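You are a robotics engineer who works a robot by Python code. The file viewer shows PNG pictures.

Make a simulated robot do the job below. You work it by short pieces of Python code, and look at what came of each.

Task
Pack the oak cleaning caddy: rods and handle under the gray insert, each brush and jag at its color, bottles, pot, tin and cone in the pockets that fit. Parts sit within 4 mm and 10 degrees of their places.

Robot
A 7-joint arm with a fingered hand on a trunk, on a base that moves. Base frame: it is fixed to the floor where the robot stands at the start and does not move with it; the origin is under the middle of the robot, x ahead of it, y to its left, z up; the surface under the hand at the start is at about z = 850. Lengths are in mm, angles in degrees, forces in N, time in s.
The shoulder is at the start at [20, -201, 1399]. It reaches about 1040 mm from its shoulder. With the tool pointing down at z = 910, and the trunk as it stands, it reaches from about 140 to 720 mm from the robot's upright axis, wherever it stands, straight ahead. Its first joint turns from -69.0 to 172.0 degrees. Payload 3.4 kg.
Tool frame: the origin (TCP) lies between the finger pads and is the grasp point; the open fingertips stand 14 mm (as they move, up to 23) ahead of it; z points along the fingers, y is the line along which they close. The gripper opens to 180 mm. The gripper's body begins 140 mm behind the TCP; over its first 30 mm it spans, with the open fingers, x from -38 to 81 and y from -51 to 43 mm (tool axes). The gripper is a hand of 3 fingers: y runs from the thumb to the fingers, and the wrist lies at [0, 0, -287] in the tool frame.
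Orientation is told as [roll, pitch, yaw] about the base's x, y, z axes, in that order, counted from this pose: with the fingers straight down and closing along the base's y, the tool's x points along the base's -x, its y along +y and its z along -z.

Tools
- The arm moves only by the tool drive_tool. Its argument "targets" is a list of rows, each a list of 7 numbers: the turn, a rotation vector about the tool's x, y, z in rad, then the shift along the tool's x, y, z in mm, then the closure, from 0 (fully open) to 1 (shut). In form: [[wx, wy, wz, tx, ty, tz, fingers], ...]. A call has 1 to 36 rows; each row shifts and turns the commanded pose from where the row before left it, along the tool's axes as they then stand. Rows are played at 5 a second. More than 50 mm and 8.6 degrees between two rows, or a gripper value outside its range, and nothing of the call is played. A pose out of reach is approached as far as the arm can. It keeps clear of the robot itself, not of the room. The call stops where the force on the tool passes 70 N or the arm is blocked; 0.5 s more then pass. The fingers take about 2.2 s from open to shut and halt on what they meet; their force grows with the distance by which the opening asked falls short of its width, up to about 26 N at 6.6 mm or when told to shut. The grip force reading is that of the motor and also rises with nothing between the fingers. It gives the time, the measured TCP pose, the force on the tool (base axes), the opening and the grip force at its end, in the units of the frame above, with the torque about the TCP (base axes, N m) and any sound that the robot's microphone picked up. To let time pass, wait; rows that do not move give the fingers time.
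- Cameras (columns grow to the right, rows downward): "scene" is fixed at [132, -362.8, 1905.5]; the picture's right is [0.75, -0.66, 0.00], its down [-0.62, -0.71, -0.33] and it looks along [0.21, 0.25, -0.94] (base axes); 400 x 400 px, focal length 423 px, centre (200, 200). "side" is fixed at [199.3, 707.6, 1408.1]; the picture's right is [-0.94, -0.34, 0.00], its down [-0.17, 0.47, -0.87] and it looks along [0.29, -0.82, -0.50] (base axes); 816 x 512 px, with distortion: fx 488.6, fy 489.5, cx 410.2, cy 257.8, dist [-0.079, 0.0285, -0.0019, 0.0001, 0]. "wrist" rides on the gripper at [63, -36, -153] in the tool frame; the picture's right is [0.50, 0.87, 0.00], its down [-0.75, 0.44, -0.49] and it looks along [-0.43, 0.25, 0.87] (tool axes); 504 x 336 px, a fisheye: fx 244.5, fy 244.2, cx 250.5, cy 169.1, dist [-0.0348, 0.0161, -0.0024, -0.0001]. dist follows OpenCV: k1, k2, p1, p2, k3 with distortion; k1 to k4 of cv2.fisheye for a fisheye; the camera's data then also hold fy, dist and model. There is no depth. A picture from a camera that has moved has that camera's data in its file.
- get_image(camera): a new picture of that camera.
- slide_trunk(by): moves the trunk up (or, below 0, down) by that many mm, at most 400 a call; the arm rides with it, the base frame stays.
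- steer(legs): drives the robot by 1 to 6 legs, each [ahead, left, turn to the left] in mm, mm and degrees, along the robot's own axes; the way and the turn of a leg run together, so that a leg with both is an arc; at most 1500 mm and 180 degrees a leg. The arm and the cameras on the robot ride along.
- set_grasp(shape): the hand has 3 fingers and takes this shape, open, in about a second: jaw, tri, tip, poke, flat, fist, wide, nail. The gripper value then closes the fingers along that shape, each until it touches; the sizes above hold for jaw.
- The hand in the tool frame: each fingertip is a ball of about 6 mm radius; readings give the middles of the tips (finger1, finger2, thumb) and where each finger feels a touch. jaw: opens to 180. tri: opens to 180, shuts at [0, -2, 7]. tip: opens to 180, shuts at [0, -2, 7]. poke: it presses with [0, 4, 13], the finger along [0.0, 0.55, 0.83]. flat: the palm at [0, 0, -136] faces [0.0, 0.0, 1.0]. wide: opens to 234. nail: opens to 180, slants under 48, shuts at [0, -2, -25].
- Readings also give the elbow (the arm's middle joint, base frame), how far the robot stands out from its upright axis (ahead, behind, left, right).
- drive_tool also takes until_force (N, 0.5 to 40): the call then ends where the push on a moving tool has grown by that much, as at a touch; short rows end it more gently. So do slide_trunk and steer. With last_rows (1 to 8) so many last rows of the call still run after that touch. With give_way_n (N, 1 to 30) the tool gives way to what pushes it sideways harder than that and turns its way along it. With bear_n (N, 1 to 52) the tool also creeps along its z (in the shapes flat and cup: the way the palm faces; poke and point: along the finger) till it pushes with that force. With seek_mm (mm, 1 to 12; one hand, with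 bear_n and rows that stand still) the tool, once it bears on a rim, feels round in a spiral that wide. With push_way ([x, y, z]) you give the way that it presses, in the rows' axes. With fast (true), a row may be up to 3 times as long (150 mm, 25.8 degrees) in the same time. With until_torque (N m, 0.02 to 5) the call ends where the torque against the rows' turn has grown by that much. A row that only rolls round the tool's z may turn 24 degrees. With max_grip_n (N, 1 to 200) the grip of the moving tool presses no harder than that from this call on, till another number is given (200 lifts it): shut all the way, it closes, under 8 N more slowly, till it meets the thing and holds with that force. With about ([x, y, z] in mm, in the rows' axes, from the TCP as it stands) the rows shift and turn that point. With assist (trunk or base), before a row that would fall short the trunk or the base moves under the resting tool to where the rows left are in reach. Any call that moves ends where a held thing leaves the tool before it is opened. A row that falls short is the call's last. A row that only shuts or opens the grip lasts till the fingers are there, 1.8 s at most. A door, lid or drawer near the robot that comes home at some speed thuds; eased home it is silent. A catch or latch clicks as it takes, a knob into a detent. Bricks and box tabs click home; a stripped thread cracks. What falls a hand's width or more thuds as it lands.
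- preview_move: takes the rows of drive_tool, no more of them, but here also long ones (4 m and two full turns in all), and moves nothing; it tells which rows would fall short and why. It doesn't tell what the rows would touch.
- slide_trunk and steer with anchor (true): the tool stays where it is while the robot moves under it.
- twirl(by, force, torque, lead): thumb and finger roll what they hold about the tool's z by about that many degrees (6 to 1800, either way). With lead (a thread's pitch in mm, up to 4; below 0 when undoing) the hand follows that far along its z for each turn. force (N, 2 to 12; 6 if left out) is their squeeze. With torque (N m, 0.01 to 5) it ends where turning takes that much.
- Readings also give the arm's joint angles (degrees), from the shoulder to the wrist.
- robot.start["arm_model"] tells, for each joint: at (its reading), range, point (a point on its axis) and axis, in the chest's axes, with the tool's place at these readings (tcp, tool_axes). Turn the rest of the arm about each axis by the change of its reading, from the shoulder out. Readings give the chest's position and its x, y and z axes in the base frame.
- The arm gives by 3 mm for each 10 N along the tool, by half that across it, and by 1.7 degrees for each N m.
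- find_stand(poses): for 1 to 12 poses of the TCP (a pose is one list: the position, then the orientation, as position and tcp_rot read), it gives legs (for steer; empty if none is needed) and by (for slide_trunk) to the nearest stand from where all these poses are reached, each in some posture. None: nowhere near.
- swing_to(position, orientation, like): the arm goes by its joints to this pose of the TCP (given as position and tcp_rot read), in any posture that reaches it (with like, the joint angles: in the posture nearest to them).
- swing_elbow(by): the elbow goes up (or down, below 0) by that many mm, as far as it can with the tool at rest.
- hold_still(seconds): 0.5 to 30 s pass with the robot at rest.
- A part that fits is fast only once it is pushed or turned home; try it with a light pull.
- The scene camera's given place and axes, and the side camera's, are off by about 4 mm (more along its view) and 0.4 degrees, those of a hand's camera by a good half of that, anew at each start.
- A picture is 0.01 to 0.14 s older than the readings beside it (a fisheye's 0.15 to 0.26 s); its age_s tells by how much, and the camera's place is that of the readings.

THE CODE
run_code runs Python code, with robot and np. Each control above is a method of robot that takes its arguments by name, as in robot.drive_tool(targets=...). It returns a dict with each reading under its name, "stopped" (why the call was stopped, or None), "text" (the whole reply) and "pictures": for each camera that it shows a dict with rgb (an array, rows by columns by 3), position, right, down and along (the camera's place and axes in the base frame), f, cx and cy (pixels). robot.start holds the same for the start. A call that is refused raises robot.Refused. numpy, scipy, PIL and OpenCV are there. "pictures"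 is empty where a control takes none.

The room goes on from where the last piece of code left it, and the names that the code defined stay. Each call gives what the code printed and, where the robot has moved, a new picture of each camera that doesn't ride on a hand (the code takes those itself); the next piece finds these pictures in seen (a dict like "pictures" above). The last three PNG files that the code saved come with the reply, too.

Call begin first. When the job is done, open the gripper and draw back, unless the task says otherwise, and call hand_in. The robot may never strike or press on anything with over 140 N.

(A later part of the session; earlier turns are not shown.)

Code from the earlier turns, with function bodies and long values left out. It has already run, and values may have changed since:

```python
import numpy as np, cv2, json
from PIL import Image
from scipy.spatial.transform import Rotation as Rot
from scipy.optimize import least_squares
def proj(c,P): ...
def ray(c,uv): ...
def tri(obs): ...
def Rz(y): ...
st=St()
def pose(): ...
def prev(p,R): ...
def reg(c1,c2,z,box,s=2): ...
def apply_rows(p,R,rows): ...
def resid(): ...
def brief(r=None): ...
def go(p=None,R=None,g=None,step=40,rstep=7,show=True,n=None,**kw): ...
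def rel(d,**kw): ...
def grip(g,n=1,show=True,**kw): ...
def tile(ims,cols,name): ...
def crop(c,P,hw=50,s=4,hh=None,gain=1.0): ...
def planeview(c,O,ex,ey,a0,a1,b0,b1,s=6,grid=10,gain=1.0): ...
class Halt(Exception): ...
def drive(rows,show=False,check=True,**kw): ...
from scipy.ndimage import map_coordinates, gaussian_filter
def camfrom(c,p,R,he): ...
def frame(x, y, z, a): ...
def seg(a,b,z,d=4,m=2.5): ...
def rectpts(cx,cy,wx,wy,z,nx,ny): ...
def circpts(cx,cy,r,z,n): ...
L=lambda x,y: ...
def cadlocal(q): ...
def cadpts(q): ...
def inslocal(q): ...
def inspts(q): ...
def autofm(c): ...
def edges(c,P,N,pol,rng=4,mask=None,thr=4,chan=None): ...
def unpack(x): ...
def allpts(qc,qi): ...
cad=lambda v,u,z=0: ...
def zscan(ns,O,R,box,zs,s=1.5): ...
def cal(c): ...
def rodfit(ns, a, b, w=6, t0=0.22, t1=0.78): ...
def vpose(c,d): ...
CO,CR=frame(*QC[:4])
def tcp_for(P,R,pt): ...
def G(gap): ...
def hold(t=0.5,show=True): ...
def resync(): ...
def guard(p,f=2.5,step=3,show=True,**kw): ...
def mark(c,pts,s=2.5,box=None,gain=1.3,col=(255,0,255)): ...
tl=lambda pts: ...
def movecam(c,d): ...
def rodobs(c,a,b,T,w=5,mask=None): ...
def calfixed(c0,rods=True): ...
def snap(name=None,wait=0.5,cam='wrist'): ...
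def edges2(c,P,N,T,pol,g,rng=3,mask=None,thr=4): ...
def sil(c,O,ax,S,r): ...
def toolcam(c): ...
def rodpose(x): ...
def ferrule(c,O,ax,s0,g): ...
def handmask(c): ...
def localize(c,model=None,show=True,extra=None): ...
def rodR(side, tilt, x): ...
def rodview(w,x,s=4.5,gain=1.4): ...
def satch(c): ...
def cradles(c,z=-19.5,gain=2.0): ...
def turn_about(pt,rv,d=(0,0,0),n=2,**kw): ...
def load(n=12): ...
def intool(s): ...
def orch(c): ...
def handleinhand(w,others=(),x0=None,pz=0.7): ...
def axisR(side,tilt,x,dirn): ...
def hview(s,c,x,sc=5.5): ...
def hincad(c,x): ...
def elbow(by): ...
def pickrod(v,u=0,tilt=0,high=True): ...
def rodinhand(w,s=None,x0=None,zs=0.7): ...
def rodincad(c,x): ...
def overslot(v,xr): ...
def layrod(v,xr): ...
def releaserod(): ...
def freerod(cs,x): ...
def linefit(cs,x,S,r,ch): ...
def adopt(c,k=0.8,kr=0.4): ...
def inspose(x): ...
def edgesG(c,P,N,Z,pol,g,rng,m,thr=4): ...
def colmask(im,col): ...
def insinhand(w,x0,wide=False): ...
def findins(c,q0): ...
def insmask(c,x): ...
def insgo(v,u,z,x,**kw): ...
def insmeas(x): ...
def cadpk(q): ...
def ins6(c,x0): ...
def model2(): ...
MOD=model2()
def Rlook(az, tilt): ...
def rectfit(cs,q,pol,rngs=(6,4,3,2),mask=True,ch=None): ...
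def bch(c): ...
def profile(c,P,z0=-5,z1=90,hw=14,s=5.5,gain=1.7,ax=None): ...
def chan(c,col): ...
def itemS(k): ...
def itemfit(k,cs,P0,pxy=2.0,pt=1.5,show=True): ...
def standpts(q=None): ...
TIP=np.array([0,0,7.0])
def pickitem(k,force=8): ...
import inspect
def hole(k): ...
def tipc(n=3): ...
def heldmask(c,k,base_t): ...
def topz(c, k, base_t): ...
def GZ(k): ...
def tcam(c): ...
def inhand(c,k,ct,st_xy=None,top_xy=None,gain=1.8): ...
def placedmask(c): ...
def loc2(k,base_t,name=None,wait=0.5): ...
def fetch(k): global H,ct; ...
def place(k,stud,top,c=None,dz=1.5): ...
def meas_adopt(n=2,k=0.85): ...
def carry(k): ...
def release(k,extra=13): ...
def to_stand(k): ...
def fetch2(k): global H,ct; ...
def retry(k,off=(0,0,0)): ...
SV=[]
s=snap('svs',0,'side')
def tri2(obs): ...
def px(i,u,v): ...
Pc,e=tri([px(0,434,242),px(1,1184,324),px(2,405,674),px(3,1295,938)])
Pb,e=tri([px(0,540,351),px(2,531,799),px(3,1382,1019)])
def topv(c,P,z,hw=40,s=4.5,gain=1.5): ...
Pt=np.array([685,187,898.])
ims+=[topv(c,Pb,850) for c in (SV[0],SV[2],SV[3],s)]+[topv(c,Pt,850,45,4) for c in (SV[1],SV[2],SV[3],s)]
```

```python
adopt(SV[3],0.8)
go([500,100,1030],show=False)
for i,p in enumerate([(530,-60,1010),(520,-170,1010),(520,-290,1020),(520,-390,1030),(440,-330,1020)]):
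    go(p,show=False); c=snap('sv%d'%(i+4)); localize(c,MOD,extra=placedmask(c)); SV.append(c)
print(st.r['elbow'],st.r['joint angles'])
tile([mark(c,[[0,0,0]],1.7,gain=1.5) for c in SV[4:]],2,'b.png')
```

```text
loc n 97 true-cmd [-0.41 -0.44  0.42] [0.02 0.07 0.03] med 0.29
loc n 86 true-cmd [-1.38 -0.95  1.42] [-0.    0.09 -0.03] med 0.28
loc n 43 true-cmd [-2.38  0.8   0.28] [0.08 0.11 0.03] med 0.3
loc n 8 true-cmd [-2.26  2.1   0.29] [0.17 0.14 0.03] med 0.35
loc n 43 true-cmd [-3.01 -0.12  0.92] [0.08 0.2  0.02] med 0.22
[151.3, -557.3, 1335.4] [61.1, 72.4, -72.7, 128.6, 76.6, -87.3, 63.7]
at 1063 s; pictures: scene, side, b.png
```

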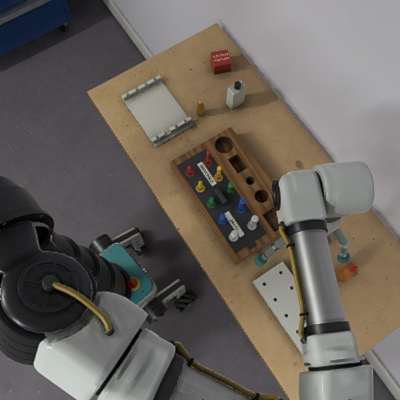

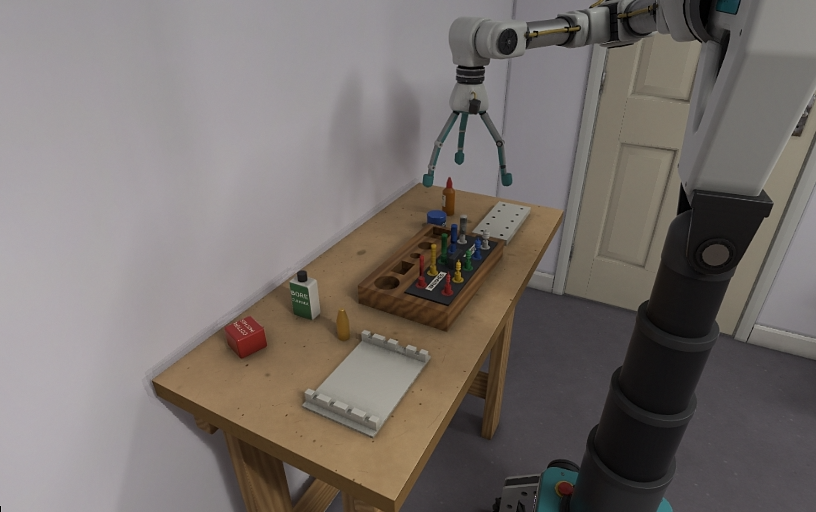

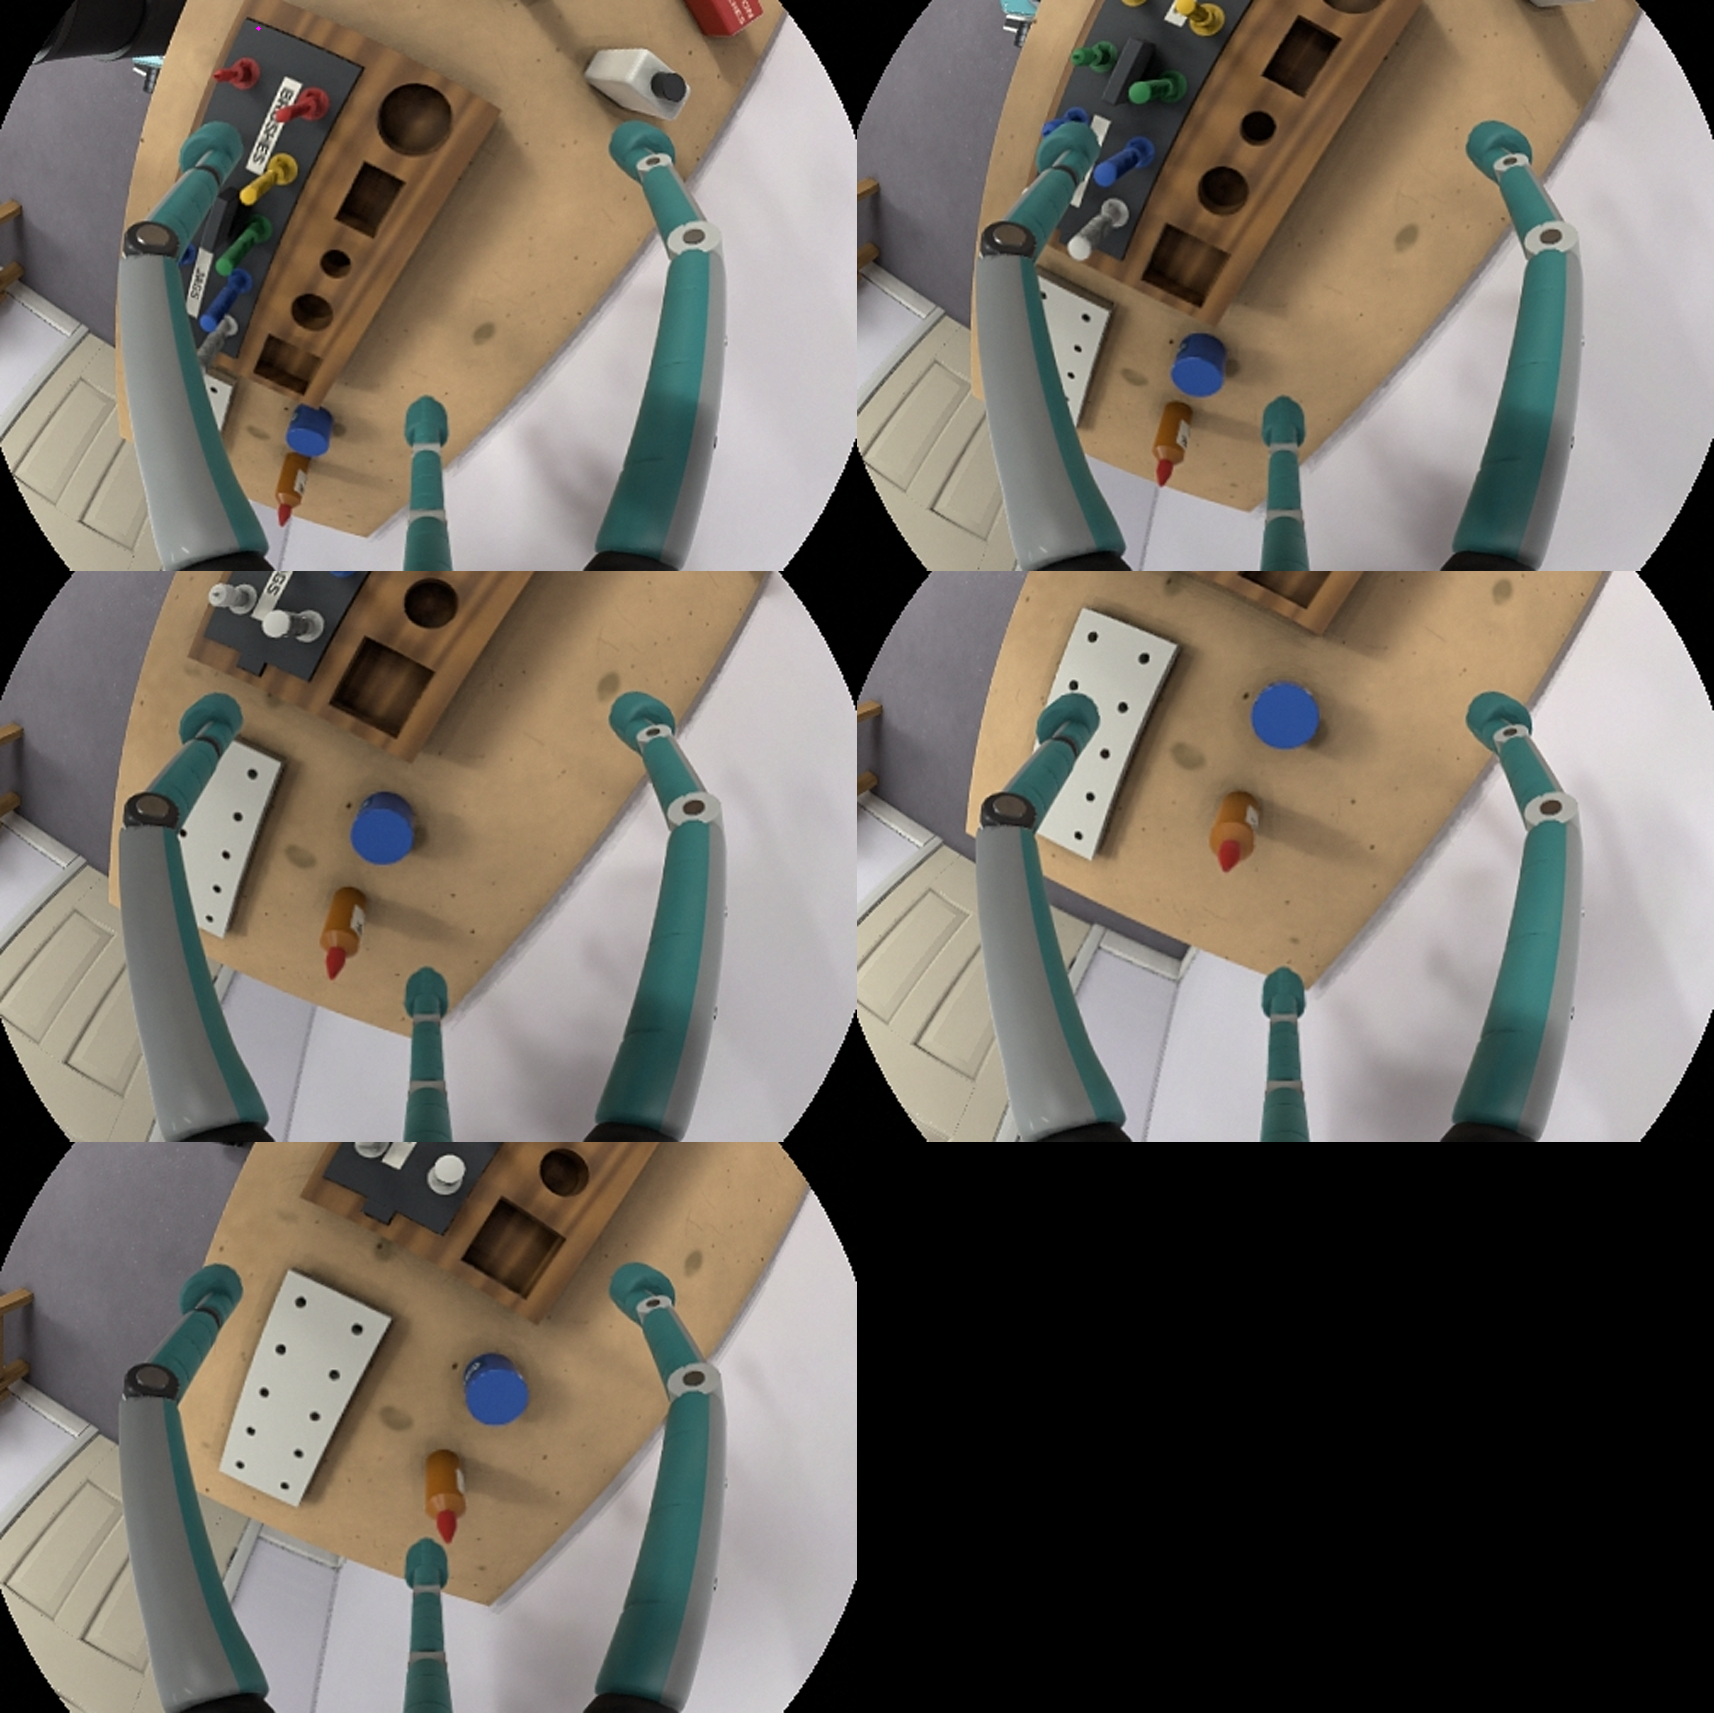

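```python
PK={'pot':(91.3,120.4,24.8),'bore':(91.2,56.3,47.7/2),'cone':(91.3,0.2,11.7),'oil':(91.5,-50,17.8),'tin':(91.5,-117.2,53.9/2)}
def wallv(c,k,gain=4):
    v,u,r=PK[k]; O=cad(v,u-r,0)
    d=c['cal']['position']-O; print(k,'ang',np.degrees(np.arctan2(d@CR[:,1],d[2])).round(0),np.degrees(np.arctan2(d@CR[:,0],d[2])).round(0),end='; ')
    return planeview(c['cal'],O,CR[:,0],[0,0,-1],-30,30,-8,50,4.5,10,gain)
ims=[wallv(SV[2],'pot'),wallv(SV[0],'pot'),wallv(SV[4],'bore'),wallv(SV[2],'bore'),wallv(SV[4],'cone'),wallv(SV[5],'cone'),wallv(SV[4],'oil'),wallv(SV[5],'oil'),wallv(SV[5],'tin'),wallv(SV[4],'tin')]
tile(ims,5,'a.png')
Pp,e=tri([px(5,1198,374),px(6,382,835),px(7,1285,716),px(8,496,1396)]); print(Pp,e)
Po,e=tri([px(5,1162,484),px(6,333,976),px(7,1227,869),px(8,448,1540),px(4,283,524)]); print(Po,e)
ims=[profile(c,np.r_[Pp[:2],850],-25,65,32,4,1.6) for c in(SV[4],SV[5],SV[6],s)]
ims+=[profile(c,np.r_[Po[:2],850],-25,120,32,4,1.6) for c in(SV[4],SV[5],SV[6],s)]
tile(ims,4,'b.png')
```

```text
pot ang 33.0 2.0; pot ang 43.0 -10.0; bore ang 23.0 -2.0; bore ang 41.0 2.0; cone ang 31.0 -2.0; cone ang 11.0 -1.0; oil ang 39.0 -2.0; oil ang 22.0 -1.0; tin ang 34.0 -1.0; tin ang 47.0 -2.0; [ 512.04733873 -368.0851898   883.81041047] [array([-0.1,  0.1]), array([-0. , -0.3]), array([-0.1,  0.4]), array([ 0.2, -0.1])]
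[ 508.79387716 -464.83686444  952.0424533 ] [array([ 0.3, -0. ]), array([-0.1, -0.4]), array([0.1, 0.3]), array([0.1, 0.1]), array([-0.3,  0. ])]
at 1063 s; pictures: a.png, b.png
```

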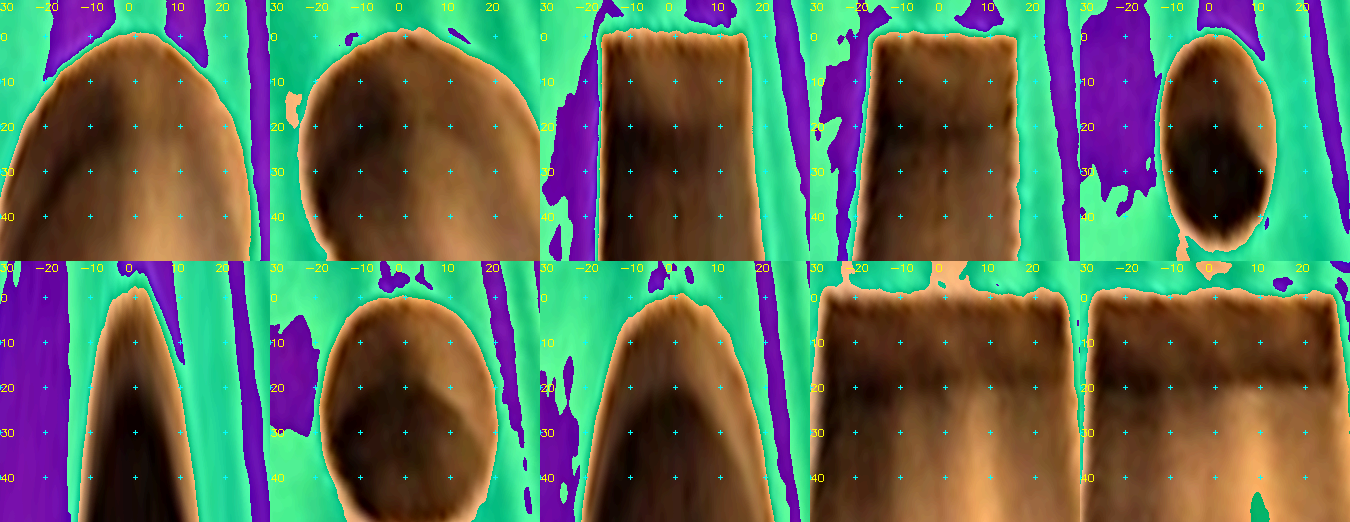

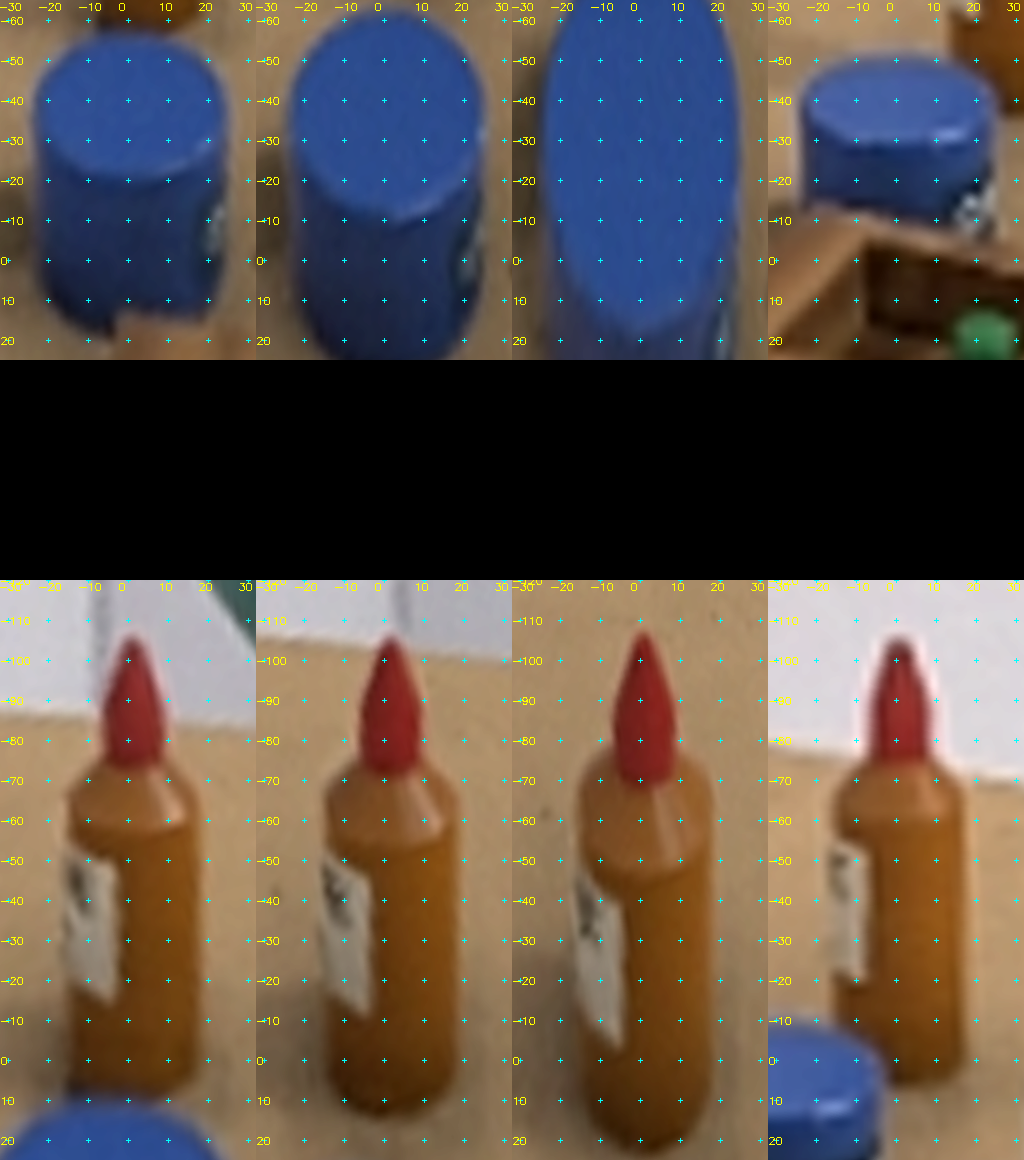

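```python
from scipy.spatial import ConvexHull
def revpts(prof,n=48):
    a=np.linspace(0,2*np.pi,n,endpoint=False)
    return np.vstack([np.c_[r*np.cos(a),r*np.sin(a),np.full(n,z)] for z,r in prof])
_sp=np.array([[np.cos(a)*np.cos(b),np.sin(a)*np.cos(b),np.sin(b)] for a in np.radians(np.arange(0,360,30)) for b in np.radians([-90,-60,-30,0,30,60,90])])
def rbox(w,d,h,r=2.0):
    return np.vstack([np.array([sx*(w/2-r),sy*(d/2-r),z])+r*_sp for sx in(-1,1) for sy in(-1,1) for z in(r,h-r)])
SH={'cone':lambda q:[revpts([(0,q[0]),(q[1],q[0]),(q[2],q[3])])],
    'pot':lambda q:[revpts([(0,q[0]),(q[1],q[0])])],
    'oil':lambda q:[revpts([(0,q[0]),(q[1],q[0]),(q[2],8)]),revpts([(q[2],q[3]),(q[2]+10,q[3]),(q[4],1.8)])],
    'bore':lambda q:[rbox(q[0],q[1],q[2],3),revpts([(q[2],q[3]),(q[4],q[3])])],
    'tin':lambda q:[rbox(q[0],q[1],q[2],2)]}
QD={'cone':[10.5,37,62,5],'pot':[23.7,40],'oil':[16.5,66,76,8,105],'bore':[45,29,76,8.8,92],'tin':[50,50,41]}
def hullpts(cam,parts,O,R,sp=1.5):
    out=[];polys=[]
    for i,Pt in enumerate(parts):
        uv=proj(cam,Pt@R.T+O); hv=ConvexHull(uv).vertices; polys.append(uv[hv].astype(np.float32))
        seg=np.roll(uv[hv],-1,0)-uv[hv]; L=np.linalg.norm(seg,axis=1); cs=np.r_[0,np.cumsum(L)]
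        t=np.arange(0.3,cs[-1],sp); j=np.searchsorted(cs,t,side='right')-1; f=(t-cs[j])/L[j]
        n=np.c_[seg[j,1],-seg[j,0]]/L[j,None]
        out.append([hv[j],np.roll(hv,-1)[j],f,n])
    return out,polys
def hp3(parts,hp): return np.vstack([Pt[a]*(1-f[:,None])+Pt[b]*f[:,None] for Pt,(a,b,f,n) in zip(parts,hp)])
def coledges(c,uv,n,rng,mask=None,thr=5):
    if '_lab' not in c:
        im=gaussian_filter(c['rgb'].astype(float),(.5,.5,0)); m=im.mean(-1)+20
        c['_lab']=np.dstack([50*np.log(m),100*(im[...,0]-im[...,1])/m,100*(im[...,1]-im[...,2])/m])
    lab=c['_lab']; s=np.arange(-rng-1,rng+1.01,.25); t=np.c_[-n[:,1],n[:,0]]; pr=0
    for o in(-1,0,1):
        Q=uv[:,None]+s[None,:,None]*n[:,None]+o*t[:,None]
        pr=pr+np.stack([map_coordinates(c['rgb'][...,j].astype(float),[Q[...,1],Q[...,0]],order=1,mode='nearest') for j in range(3)],-1)/3
    d=np.linalg.norm(pr[:,4:]-pr[:,:-4],axis=-1); d=gaussian_filter(d,(0,1.5)); sd_=s[2:-2]
    k=np.argmax(d[:,1:-1],1)+1; i=np.arange(len(k)); a,b,cc=d[i,k-1],d[i,k],d[i,k+1]
    o=sd_[k]+.25*np.clip(.5*(a-cc)/(a-2*b+cc-1e-9),-1,1); Hh,W=lab.shape[:2]
    ok=(b>thr)&(k>1)&(k<d.shape[1]-2)&(uv[:,0]>4)&(uv[:,0]<W-4)&(uv[:,1]>4)&(uv[:,1]<Hh-4)
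    if mask is not None: ok&=mask[np.clip(uv[:,1].round().astype(int),0,Hh-1),np.clip(uv[:,0].round().astype(int),0,W-1)]==0
    return ok,uv+o[:,None]*n
def objfit(name,cs,O0,R0,sp=(3,3,.01),sr=(.01,.01,5),sq=0.01,rngs=(4,3,2,1.5),masks=None,cams=None,show=True,zmin=None):
    q0=np.array(QD[name],float); x=np.zeros(6+len(q0)); sig=np.r_[sp,sr,np.broadcast_to(sq,q0.shape)]
    cams=cams or [c['cal'] for c in cs]
    if masks is None: masks=[autofm(c) for c in cs]
    def ps(x): return O0+x[:3],Rot.from_rotvec(np.radians(x[3:6])).as_matrix()@R0,SH[name](q0+x[6:])
    for rng in rngs:
        O,R,parts=ps(x); ob=[]
        for c,cam,m in zip(cs,cams,masks):
            hp,polys=hullpts(cam,parts,O,R); P3=hp3(parts,hp); uv=proj(cam,P3@R.T+O); n=np.vstack([h[3] for h in hp])
            ok,e=coledges(c,uv,n,rng,m)
            if len(parts)>1:
                n0=len(hp[0][0]); ok[:n0]&=np.array([cv2.pointPolygonTest(polys[1],(float(u),float(v)),True)<-2 for u,v in uv[:n0]])
            if zmin is not None: ok&=P3[:,2]>zmin
            ob.append((hp,ok,e,n))
        def f(x):
            O,R,parts=ps(x); out=[x/sig]
            for cam,(hp,ok,e,n) in zip(cams,ob):
                r=((proj(cam,hp3(parts,hp)[ok]@R.T+O)-e[ok])*n[ok]).sum(1)/.4; out.append(.5*np.sign(r)*np.sqrt(np.log1p(r*r)))
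            return np.concatenate(out)
        so=least_squares(f,x,x_scale=np.minimum(sig,1)); x=so.x
    O,R,parts=ps(x)
    if show: print(name,'O',O.round(2),'dR',x[3:6].round(2),'yaw',np.degrees(np.arctan2(R[1,0],R[0,0])).round(2),'q',(q0+x[6:]).round(2),[int(o[1].sum()) for o in ob],'med',np.median(np.abs(so.fun[len(x):])).round(2))
    st.fit=(O,R,q0+x[6:]); return O,R
def objview(name,c,O,R,cam=None,s=5,half=40,gain=1.5,q=None):
    cam=cam or c['cal']; parts=SH[name](QD[name] if q is None else q); hp,_=hullpts(cam,parts,O,R,3); P=hp3(parts,hp)@R.T+O
    uv=proj(cam,P); m=((uv.max(0)+uv.min(0))/2).astype(int); cam=dict(cam); cam.pop('cal',None); cam['rgb']=c['rgb']
    return mark(cam,P,s,(max(m[0]-half,0),max(m[1]-half,0),m[0]+half,m[1]+half),gain)
def Yz(a): return Rot.from_euler('z',a,degrees=True).as_matrix()
OB={}; ims=[]
for nm,P0,a,ix in[('cone',(538.2,108.6),0,(0,1,2,3)),('bore',(637.6,68.8),-5,(0,2,3,4)),('tin',(683,188),-27,(0,1,2,3)),('pot',(512,-367.5),0,(5,6,7,8)),('oil',(508,-464.8),0,(5,6,7,8))]:
    cs=[SV[i] for i in ix]
    OB[nm]=objfit(nm,cs,np.r_[P0,850],Yz(a),sq=1.0,sr=(.01,.01,5 if nm in('bore','tin') else .01)); QD[nm]=list(st.fit[2])
    ims+=[objview(nm,c,*OB[nm],s=4,half=42) for c in cs]
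tile(ims,4,'a.png')
```

```text
cone O [538.79 107.11 850.  ] dR [0. 0. 0.] yaw 0.0 q [10.73 36.9  61.91  4.8 ] [46, 55, 31, 55] med 0.22
bore O [635.45  69.73 850.  ] dR [-0.    0.   -1.13] yaw -6.13 q [44.71 28.6  78.8   8.7  93.56] [116, 114, 106, 117] med 0.25
tin O [686.46 188.95 850.  ] dR [-0.    0.    0.02] yaw -26.98 q [49.75 50.38 41.07] [43, 101, 82, 79] med 0.28
pot O [ 511.7  -367.94  850.  ] dR [-0. -0. -0.] yaw -0.0 q [23.88 39.69] [74, 84, 83, 82] med 0.23
oil O [ 507.41 -463.89  850.  ] dR [-0.  0. -0.] yaw -0.0 q [ 16.53  65.66  76.39   7.67 105.05] [85, 96, 94, 88] med 0.26
at 1063 s; pictures: a.png
```

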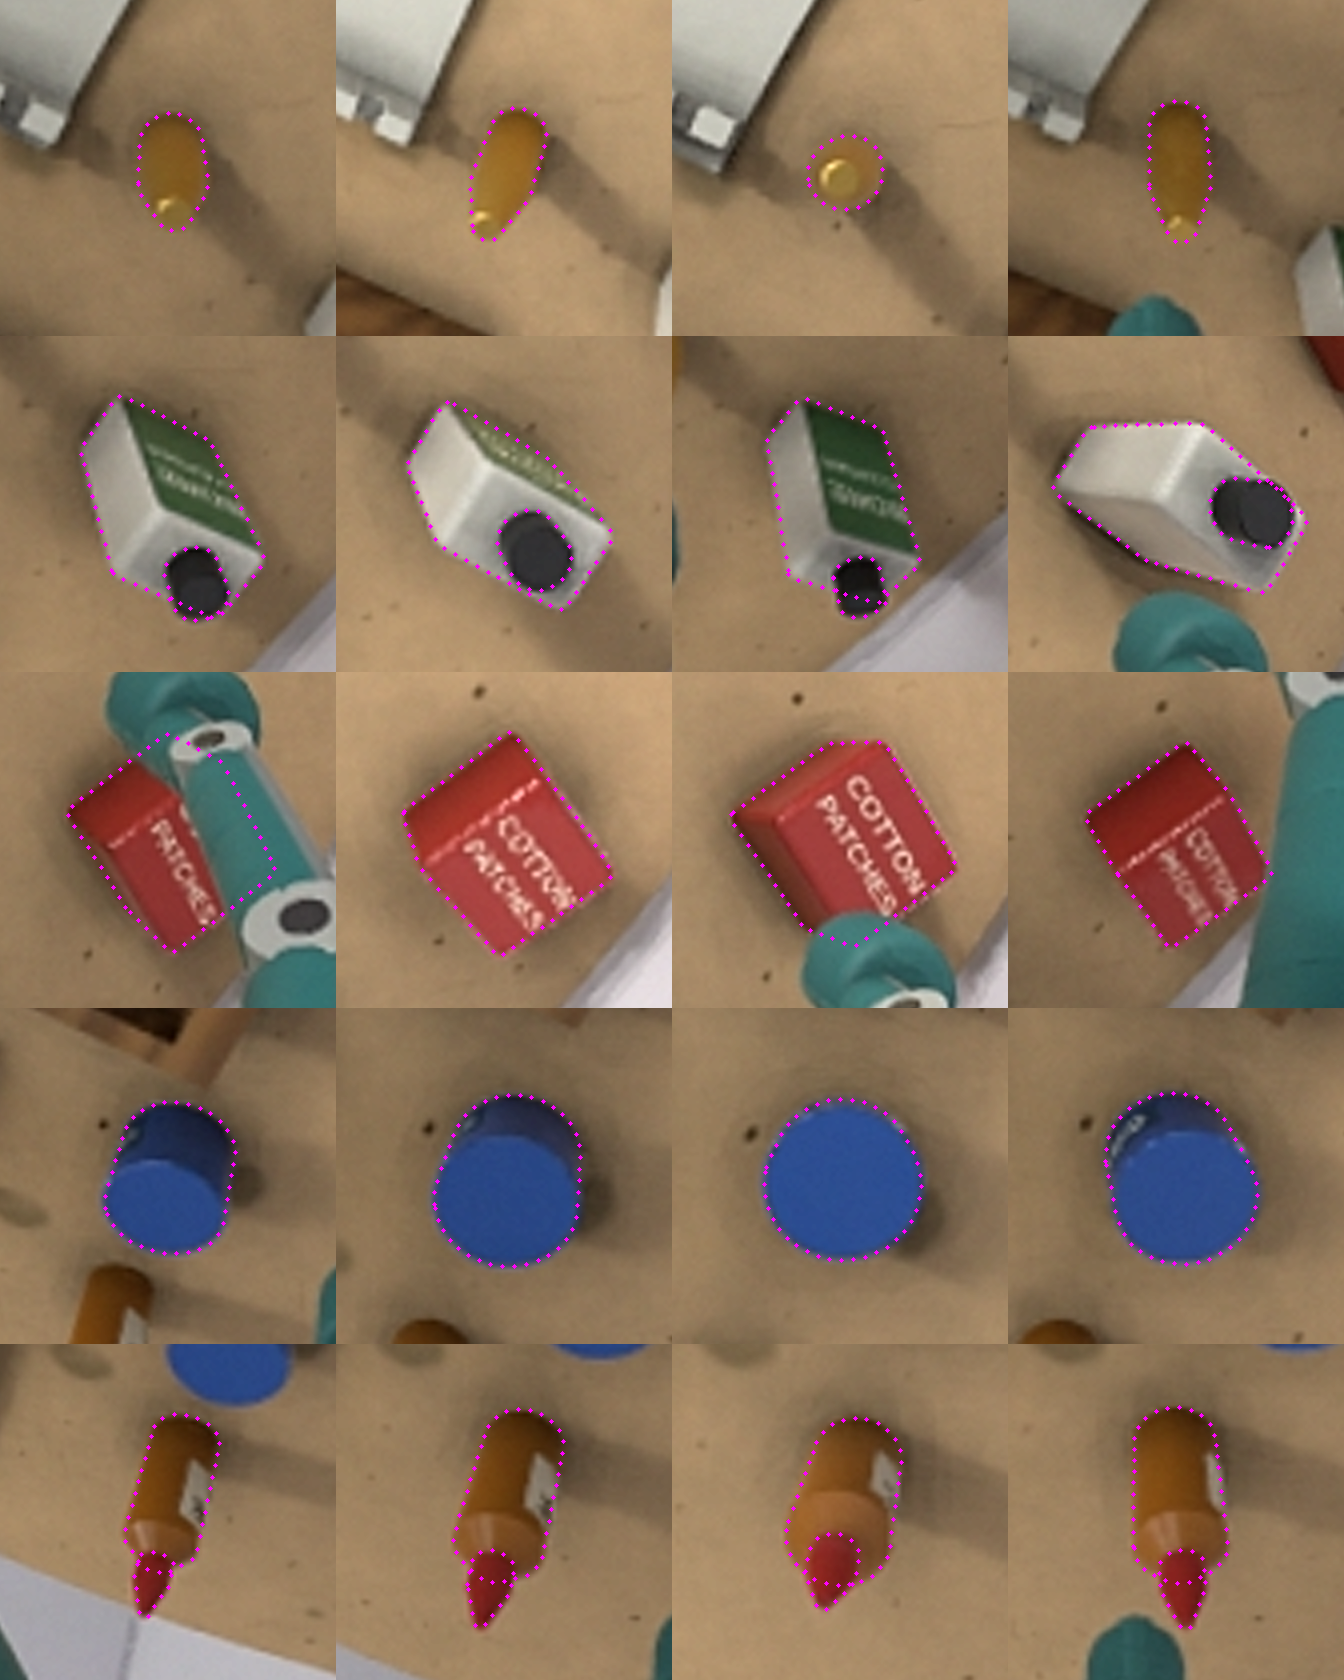

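```python
QD['cone'][0]=10.6
print('rack corner',tri([px(0,379,208),px(1,1146,284),px(2,353,655),px(3,1245,892)]))
def believed(c):
    p,R=vpose(c,np.zeros(6)); st.cp=st.cp+(p-c['cp'])
def hoverfit(nm,R,gz,dz,gap,sr=.01):
    O,Ro=OB[nm]; T=tcp_for(O+[0,0,gz],R,TIP)
    go(T+[0,0,dz],R,g=G(gap),step=25,show=False); meas_adopt(1); go(T+[0,0,dz-2],show=False)
    c=snap('pk'); O2,R2=objfit(nm,[c],O,Ro,sp=(2,2,.01),sr=(.01,.01,sr)); print('shift',(O2-O).round(2)); believed(c)
    st.pk=(nm,O2,R2,R,gz)
    return [mark(c,[O2],1.5),objview(nm,c,O2,R2,half=50)]
go([480,-200,1030],g=G(60),show=False); go([500,60,1020],Rz(-38.4),g=G(38),show=False)
go([538,107,1000],show=False)
tile(hoverfit('cone',Rz(-38.4),31,50,38),2,'a.png'); print(st.r['joint angles'],st.r['elbow'])
```

```text
rack corner (array([496.02580937, 104.73725286, 869.31659308]), [array([ 0.1, -1.5]), array([ 0.1, -0.4]), array([-0.1,  0.8]), array([-0.1,  1.1])])
cone O [538.3  107.34 850.  ] dR [-0.  0.  0.] yaw 0.0 q [10.6  36.9  61.91  4.8 ] [63] med 0.29
shift [-0.49  0.23  0.  ]
[67.7, 7.9, -88.6, 87.4, 67.6, -87.4, 28.3] [378.4, -222.0, 1252.0]
at 1073 s; pictures: scene, side, a.png
```

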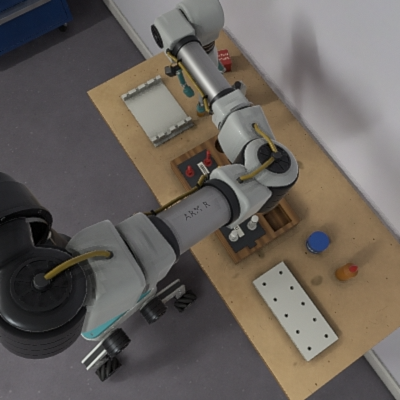

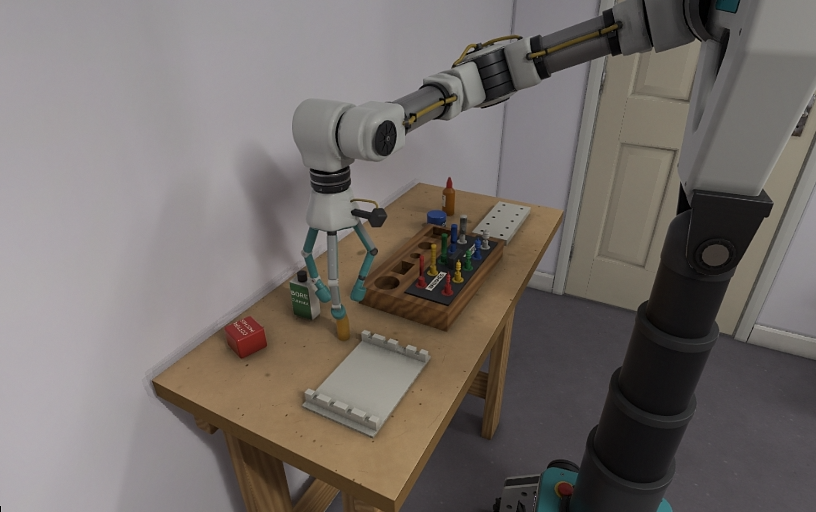

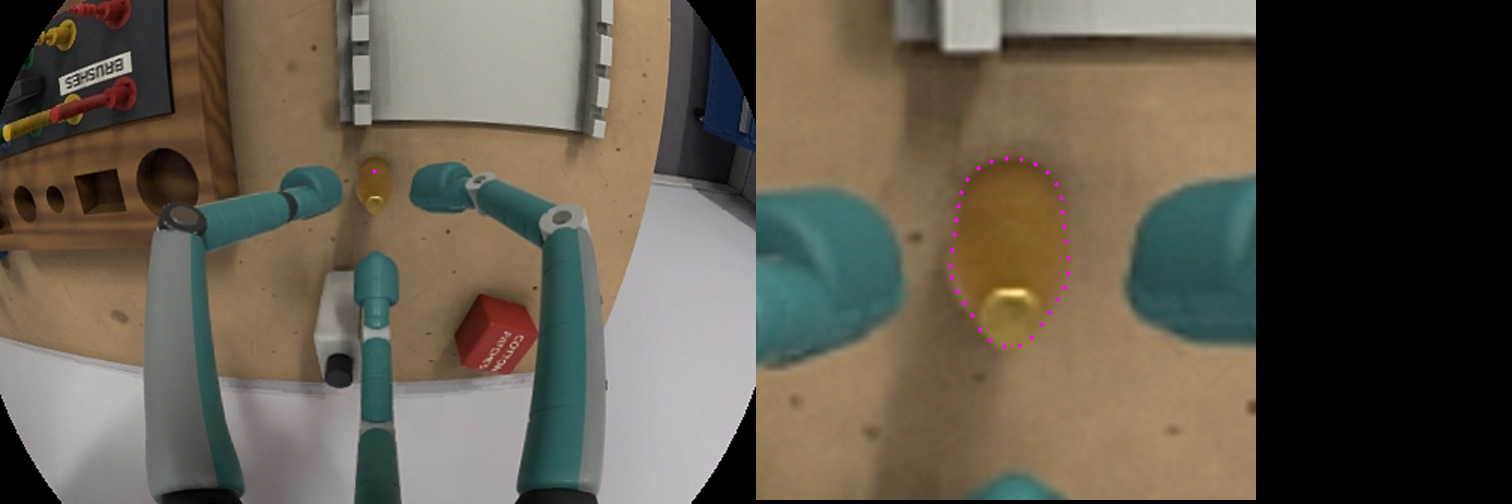

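```python
def descend_grip(forces=(4,8),lift=25,gapmin=0):
    nm,O,Ro,R,gz=st.pk; T=tcp_for(O+[0,0,gz],R,TIP)
    if guard(T+[0,0,6],1.5,4): raise Halt('touch')
    d=meas_adopt(2,0.6); print('meas-cmd',d.round(1))
    if guard(T,1.5,3): raise Halt('touch')
    c0=snap('pg0'); 
    for f in forces:
        grip(1.0,1,max_grip_n=f,show=False); r=hold(1.0)
    c1=snap('pg1',0); p,Rr=vpose(c1,np.zeros(6)); st.oh=(Rr.T@(O-p),Rr.T@Ro)
    return [objview(nm,c0,O,Ro,half=50),objview(nm,c1,O,Ro,half=50)]
tile(hoverfit('cone',Rz(-23.4),31,46,36)+descend_grip(),2,'a.png')
```

```text
cone O [538.77 107.51 850.  ] dR [-0.  0.  0.] yaw 0.0 q [10.6  36.9  61.91  4.8 ] [67] med 0.32
shift [-0.02  0.41  0.  ]
 guard free cp [538.8 107.5 894. ] left 0.0 F [-0.2, 0.4, 0.7] touch None
meas-cmd [0.6 1.6 0.1]
 guard free cp [538.8 107.5 888. ] left 0.0 F [0.5, 0.9, 0.6] touch None
 hold [539.3, 108.0, 888.2] [0.1, 0.1, -23.8] F [0.05, -0.14, -0.09] T [-0.02, -0.02, -0.01] gap 16.7 gf 4.3 tips [[14.5, 8.5, 7.6], [-12.8, 7.6, 6.9], [-0.5, -13.0, 6.9]] touch [[10.4, 7.8, 6.6], [-8.9, 7.0, 7.1], [1.4, -9.0, 8.1]] 
 hold [539.1, 106.6, 889.3] [0.1, 0.1, -23.8] F [-0.05, 0.07, 0.21] T [-0.03, 0.02, -0.02] gap 16.6 gf 8.2 tips [[14.5, 8.5, 7.6], [-12.8, 7.6, 6.9], [0.1, -12.5, 7.6]] touch [[11.6, 8.0, 6.5], [-8.3, 7.3, 7.0], [0.6, -8.1, 7.2]]
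at 1084 s; pictures: scene, side, a.png
```

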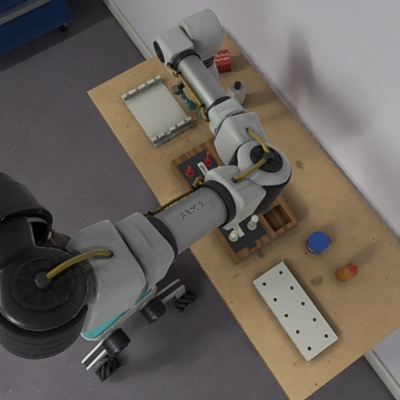

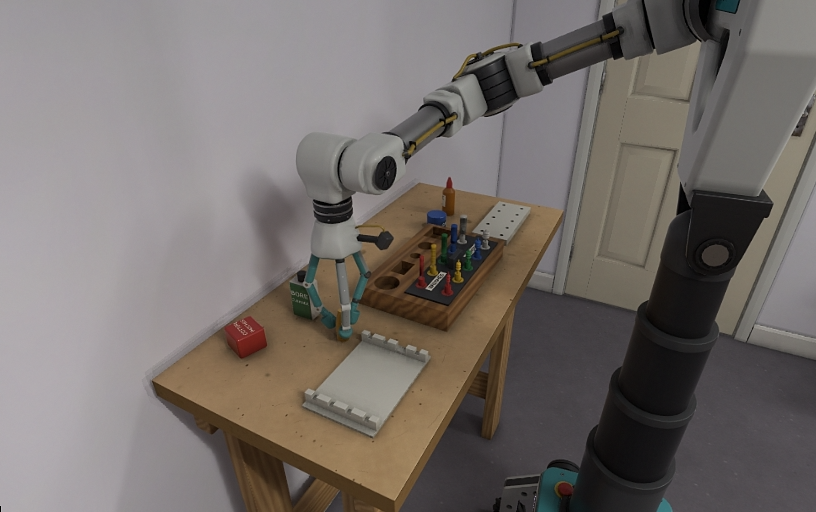

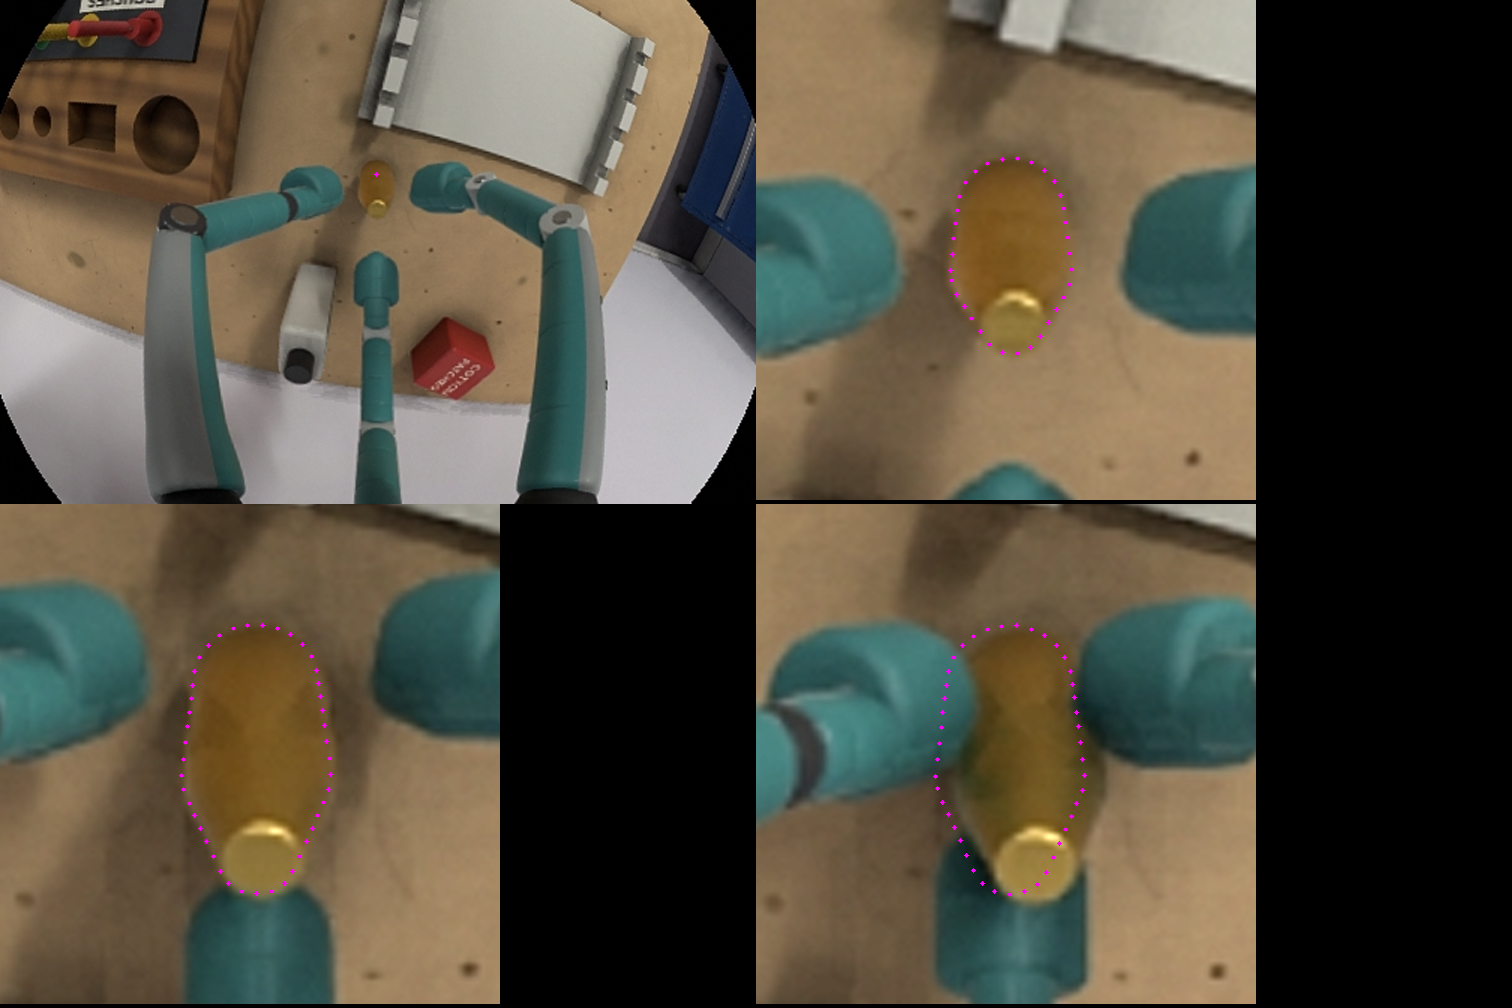

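```python
def fingermask(c,dil=5):
    im=c['rgb'].astype(int); m=((im[...,1]-im[...,0]>10)&(np.abs(im[...,1]-im[...,2])<14)).astype(np.uint8)
    m=cv2.morphologyEx(m,cv2.MORPH_OPEN,np.ones((3,3),np.uint8))
    return cv2.dilate(m,np.ones((dil,dil),np.uint8))
def handfit(nm,c,sp=(2,2,1.0),sr=(3,3,.01),rngs=(6,4,3,2,1.5),dil=5):
    O,R=objfit(nm,[c],*st.oh,sp=sp,sr=sr,cams=[tcam(c)],masks=[fingermask(c,dil)],rngs=rngs,show=False)
    print(nm,'in hand O',O.round(2),'axis',np.degrees(R[:2,2]).round(2),'x-dir',np.degrees(np.arctan2(R[1,0],R[0,0])).round(2),'grip pt',(O+R[:,2]*st.pk[4]).round(2)); return O,R
guard(st.cp+[0,0,8],5,2); load(4); hold()
c=snap('ih',0); ct=tipc(2); oh=handfit('cone',c)
tile([objview('cone',c,*oh,cam=tcam(c),s=7,half=45)],1,'a.png')
```

```text
guard free cp [538.8 107.5 896. ] left 0.0 F [0.4, -0.3, -1.4] touch [[10.9, 7.7, 7.2], [-8.7, 6.7, 7.0], [0.9, -7.2, 6.6]]
 load F [ 0.17 -0.18 -1.27] T [-0.005 -0.002 -0.012] +- [0.008 0.004 0.016]
 hold [537.6, 106.9, 895.3] [0.1, 0.1, -23.8] F [-0.37, 0.21, -1.26] T [0.02, 0.01, 0.0] gap 16.9 gf 7.7 tips [[14.5, 9.7, 6.8], [-13.1, 7.6, 7.4], [0.1, -12.5, 7.6]] touch [[11.6, 8.1, 7.4], [-8.4, 7.1, 7.8], [0.6, -7.7, 6.9]] 
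 tips [[14.5, 9.7, 6.8], [-13.1, 7.6, 7.4], [0.1, -12.5, 7.6]] centre [1.16 2.58] r 15.12
cone in hand O [ 0.49  2.51 38.54] axis [2.03 1.34] x-dir 156.38 grip pt [1.58 3.24 7.57]
at 1089 s; pictures: scene, side, a.png
```

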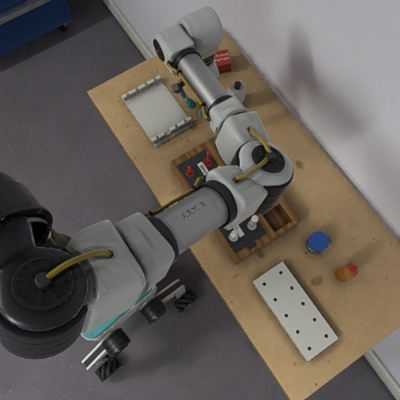

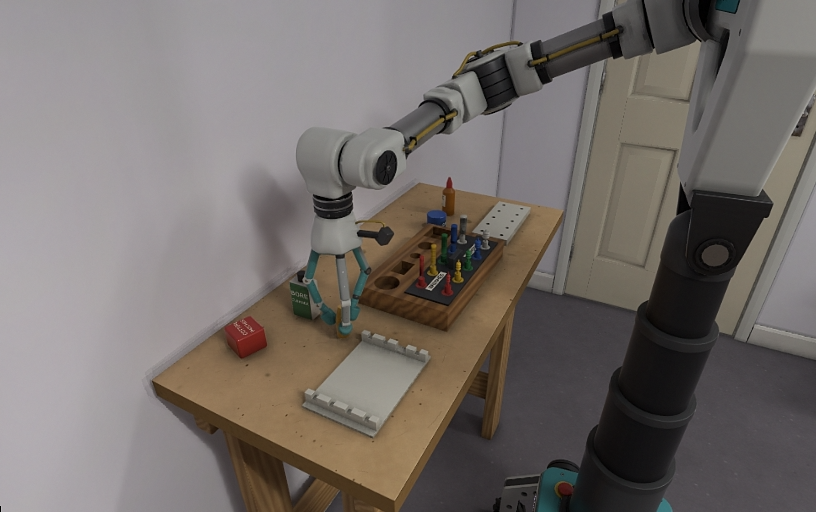

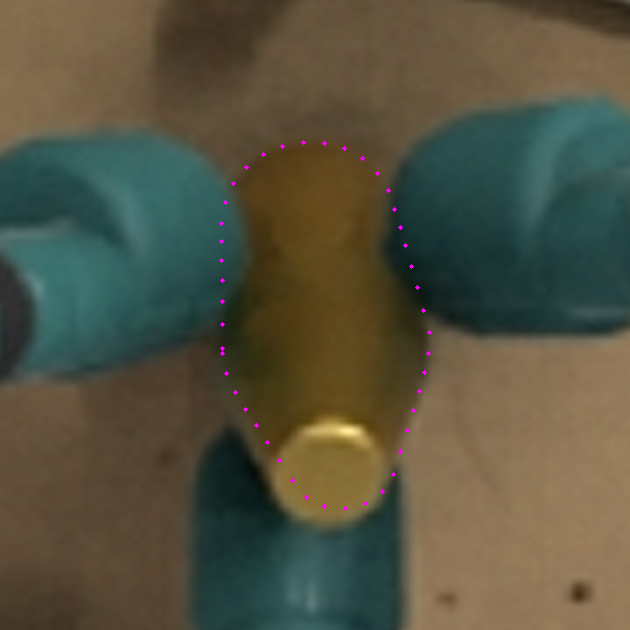

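```python
src=inspect.getsource(coledges).replace("ok&=mask[np.clip(uv[:,1].round().astype(int),0,Hh-1),np.clip(uv[:,0].round().astype(int),0,W-1)]==0",
 "ok&=mask[np.clip((uv[:,1]+(o-INS)*n[:,1]*(INS>0)).round().astype(int),0,Hh-1),np.clip((uv[:,0]+(o-INS)*n[:,0]*(INS>0)).round().astype(int),0,W-1)]==0")
INS=0; exec(src)
def handfit(nm,c,sp=(2,2,1.0),sr=(3,3,.01),rngs=(5,3,2,1.5),dil=1,o0=None):
    global INS
    INS=2.0
    try: O,R=objfit(nm,[c],*(o0 or st.oh),sp=sp,sr=sr,cams=[tcam(c)],masks=[fingermask(c,dil)],rngs=rngs,show=False)
    finally: INS=0
    print(nm,'in hand O',O.round(2),'axis',np.degrees(R[:2,2]).round(2),'x-dir',np.degrees(np.arctan2(R[1,0],R[0,0])).round(2),'grip pt',(O+R[:,2]*st.pk[4]).round(2)); return O,R
def tiltfix(oh,R0):
    d=R0@oh[1][:,2]; rv=np.cross(d,[0,0,1.]); return Rot.from_rotvec(rv).as_matrix()@R0
grip(1.0,1,max_grip_n=11,show=False); hold(0.8)
c=snap('ih',0); oh=handfit('cone',c,o0=(np.array([.5,2.5,38.5]),oh[1])); ims=[objview('cone',c,*oh,cam=tcam(c),s=6,half=45)]
go(st.cp+[0,0,85],step=15,show=False)
Pk=cad(*PK['cone'][:2],0); R=tiltfix(oh,Rz(-38.4)); T=tcp_for(Pk,R,oh[0])
go([T[0]+25,T[1],985],R,step=20,show=False); go(T+[0,0,30],step=12)
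c=snap('ih2'); oh=handfit('cone',c,o0=oh); ims.append(objview('cone',c,*oh,cam=tcam(c),s=6,half=45))
def objmask(nm,c,oh,d=7):
    m=np.zeros(c['rgb'].shape[:2],np.uint8); _,polys=hullpts(tcam(c),SH[nm](QD[nm]),*oh)
    for p in polys: cv2.fillPoly(m,[p.round().astype(np.int32)],1)
    return cv2.dilate(m,np.ones((d,d),np.uint8))
INP={}
def inpmask(c):
    m=np.zeros(c['rgb'].shape[:2],np.uint8)
    for nm,(O,R) in INP.items():
        _,polys=hullpts(c['cal'],SH[nm](QD[nm]),O,R)
        for p in polys:
            if np.abs(p).max()<3000: cv2.fillPoly(m,[p.round().astype(np.int32)],1)
    return cv2.dilate(m,np.ones((7,7),np.uint8))
localize(c,MOD,extra=objmask('cone',c,oh)|placedmask(c))
tile(ims,2,'a.png'); Image.fromarray(mark(c,MOD[0][::2],2.5)).save('b.png')
```

```text
hold [537.6, 106.9, 895.3] [0.1, 0.1, -23.8] F [-0.18, 0.38, -1.62] T [0.02, -0.03, -0.02] gap 16.4 gf 11.3 tips [[14.5, 9.7, 6.8], [-11.8, 8.3, 6.9], [0.1, -12.5, 7.6]] touch [[11.3, 8.4, 7.3], [-9.5, 6.5, 6.2], [0.7, -8.3, 7.1]] 
cone in hand O [ 1.12  3.33 38.23] axis [-0.4   0.69] x-dir 156.39 grip pt [0.9  3.7  7.23]
t 1096.6 p [486.3, -145.4, 962.7] rot [0.7, -0.4, -38.6] res [-1.9 -0.  -0.1  0.  -0.  -0.2] F [0.6, 0.0, -2.3] gap 15.3 gf 10.4  {'touch': [[10.8, 8.1, 6.0], [-8.6, 6.8, 6.8], [1.2, -8.6, 7.3]]}
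cone in hand O [ 1.51  3.4  37.76] axis [-0.59 -0.31] x-dir 156.38 grip pt [1.19 3.23 6.77]
loc n 87 true-cmd [-1.79 -0.72 -0.12] [ 0.02  0.03 -0.23] med 0.3
at 1097 s; pictures: scene, side, a.png, b.png
```

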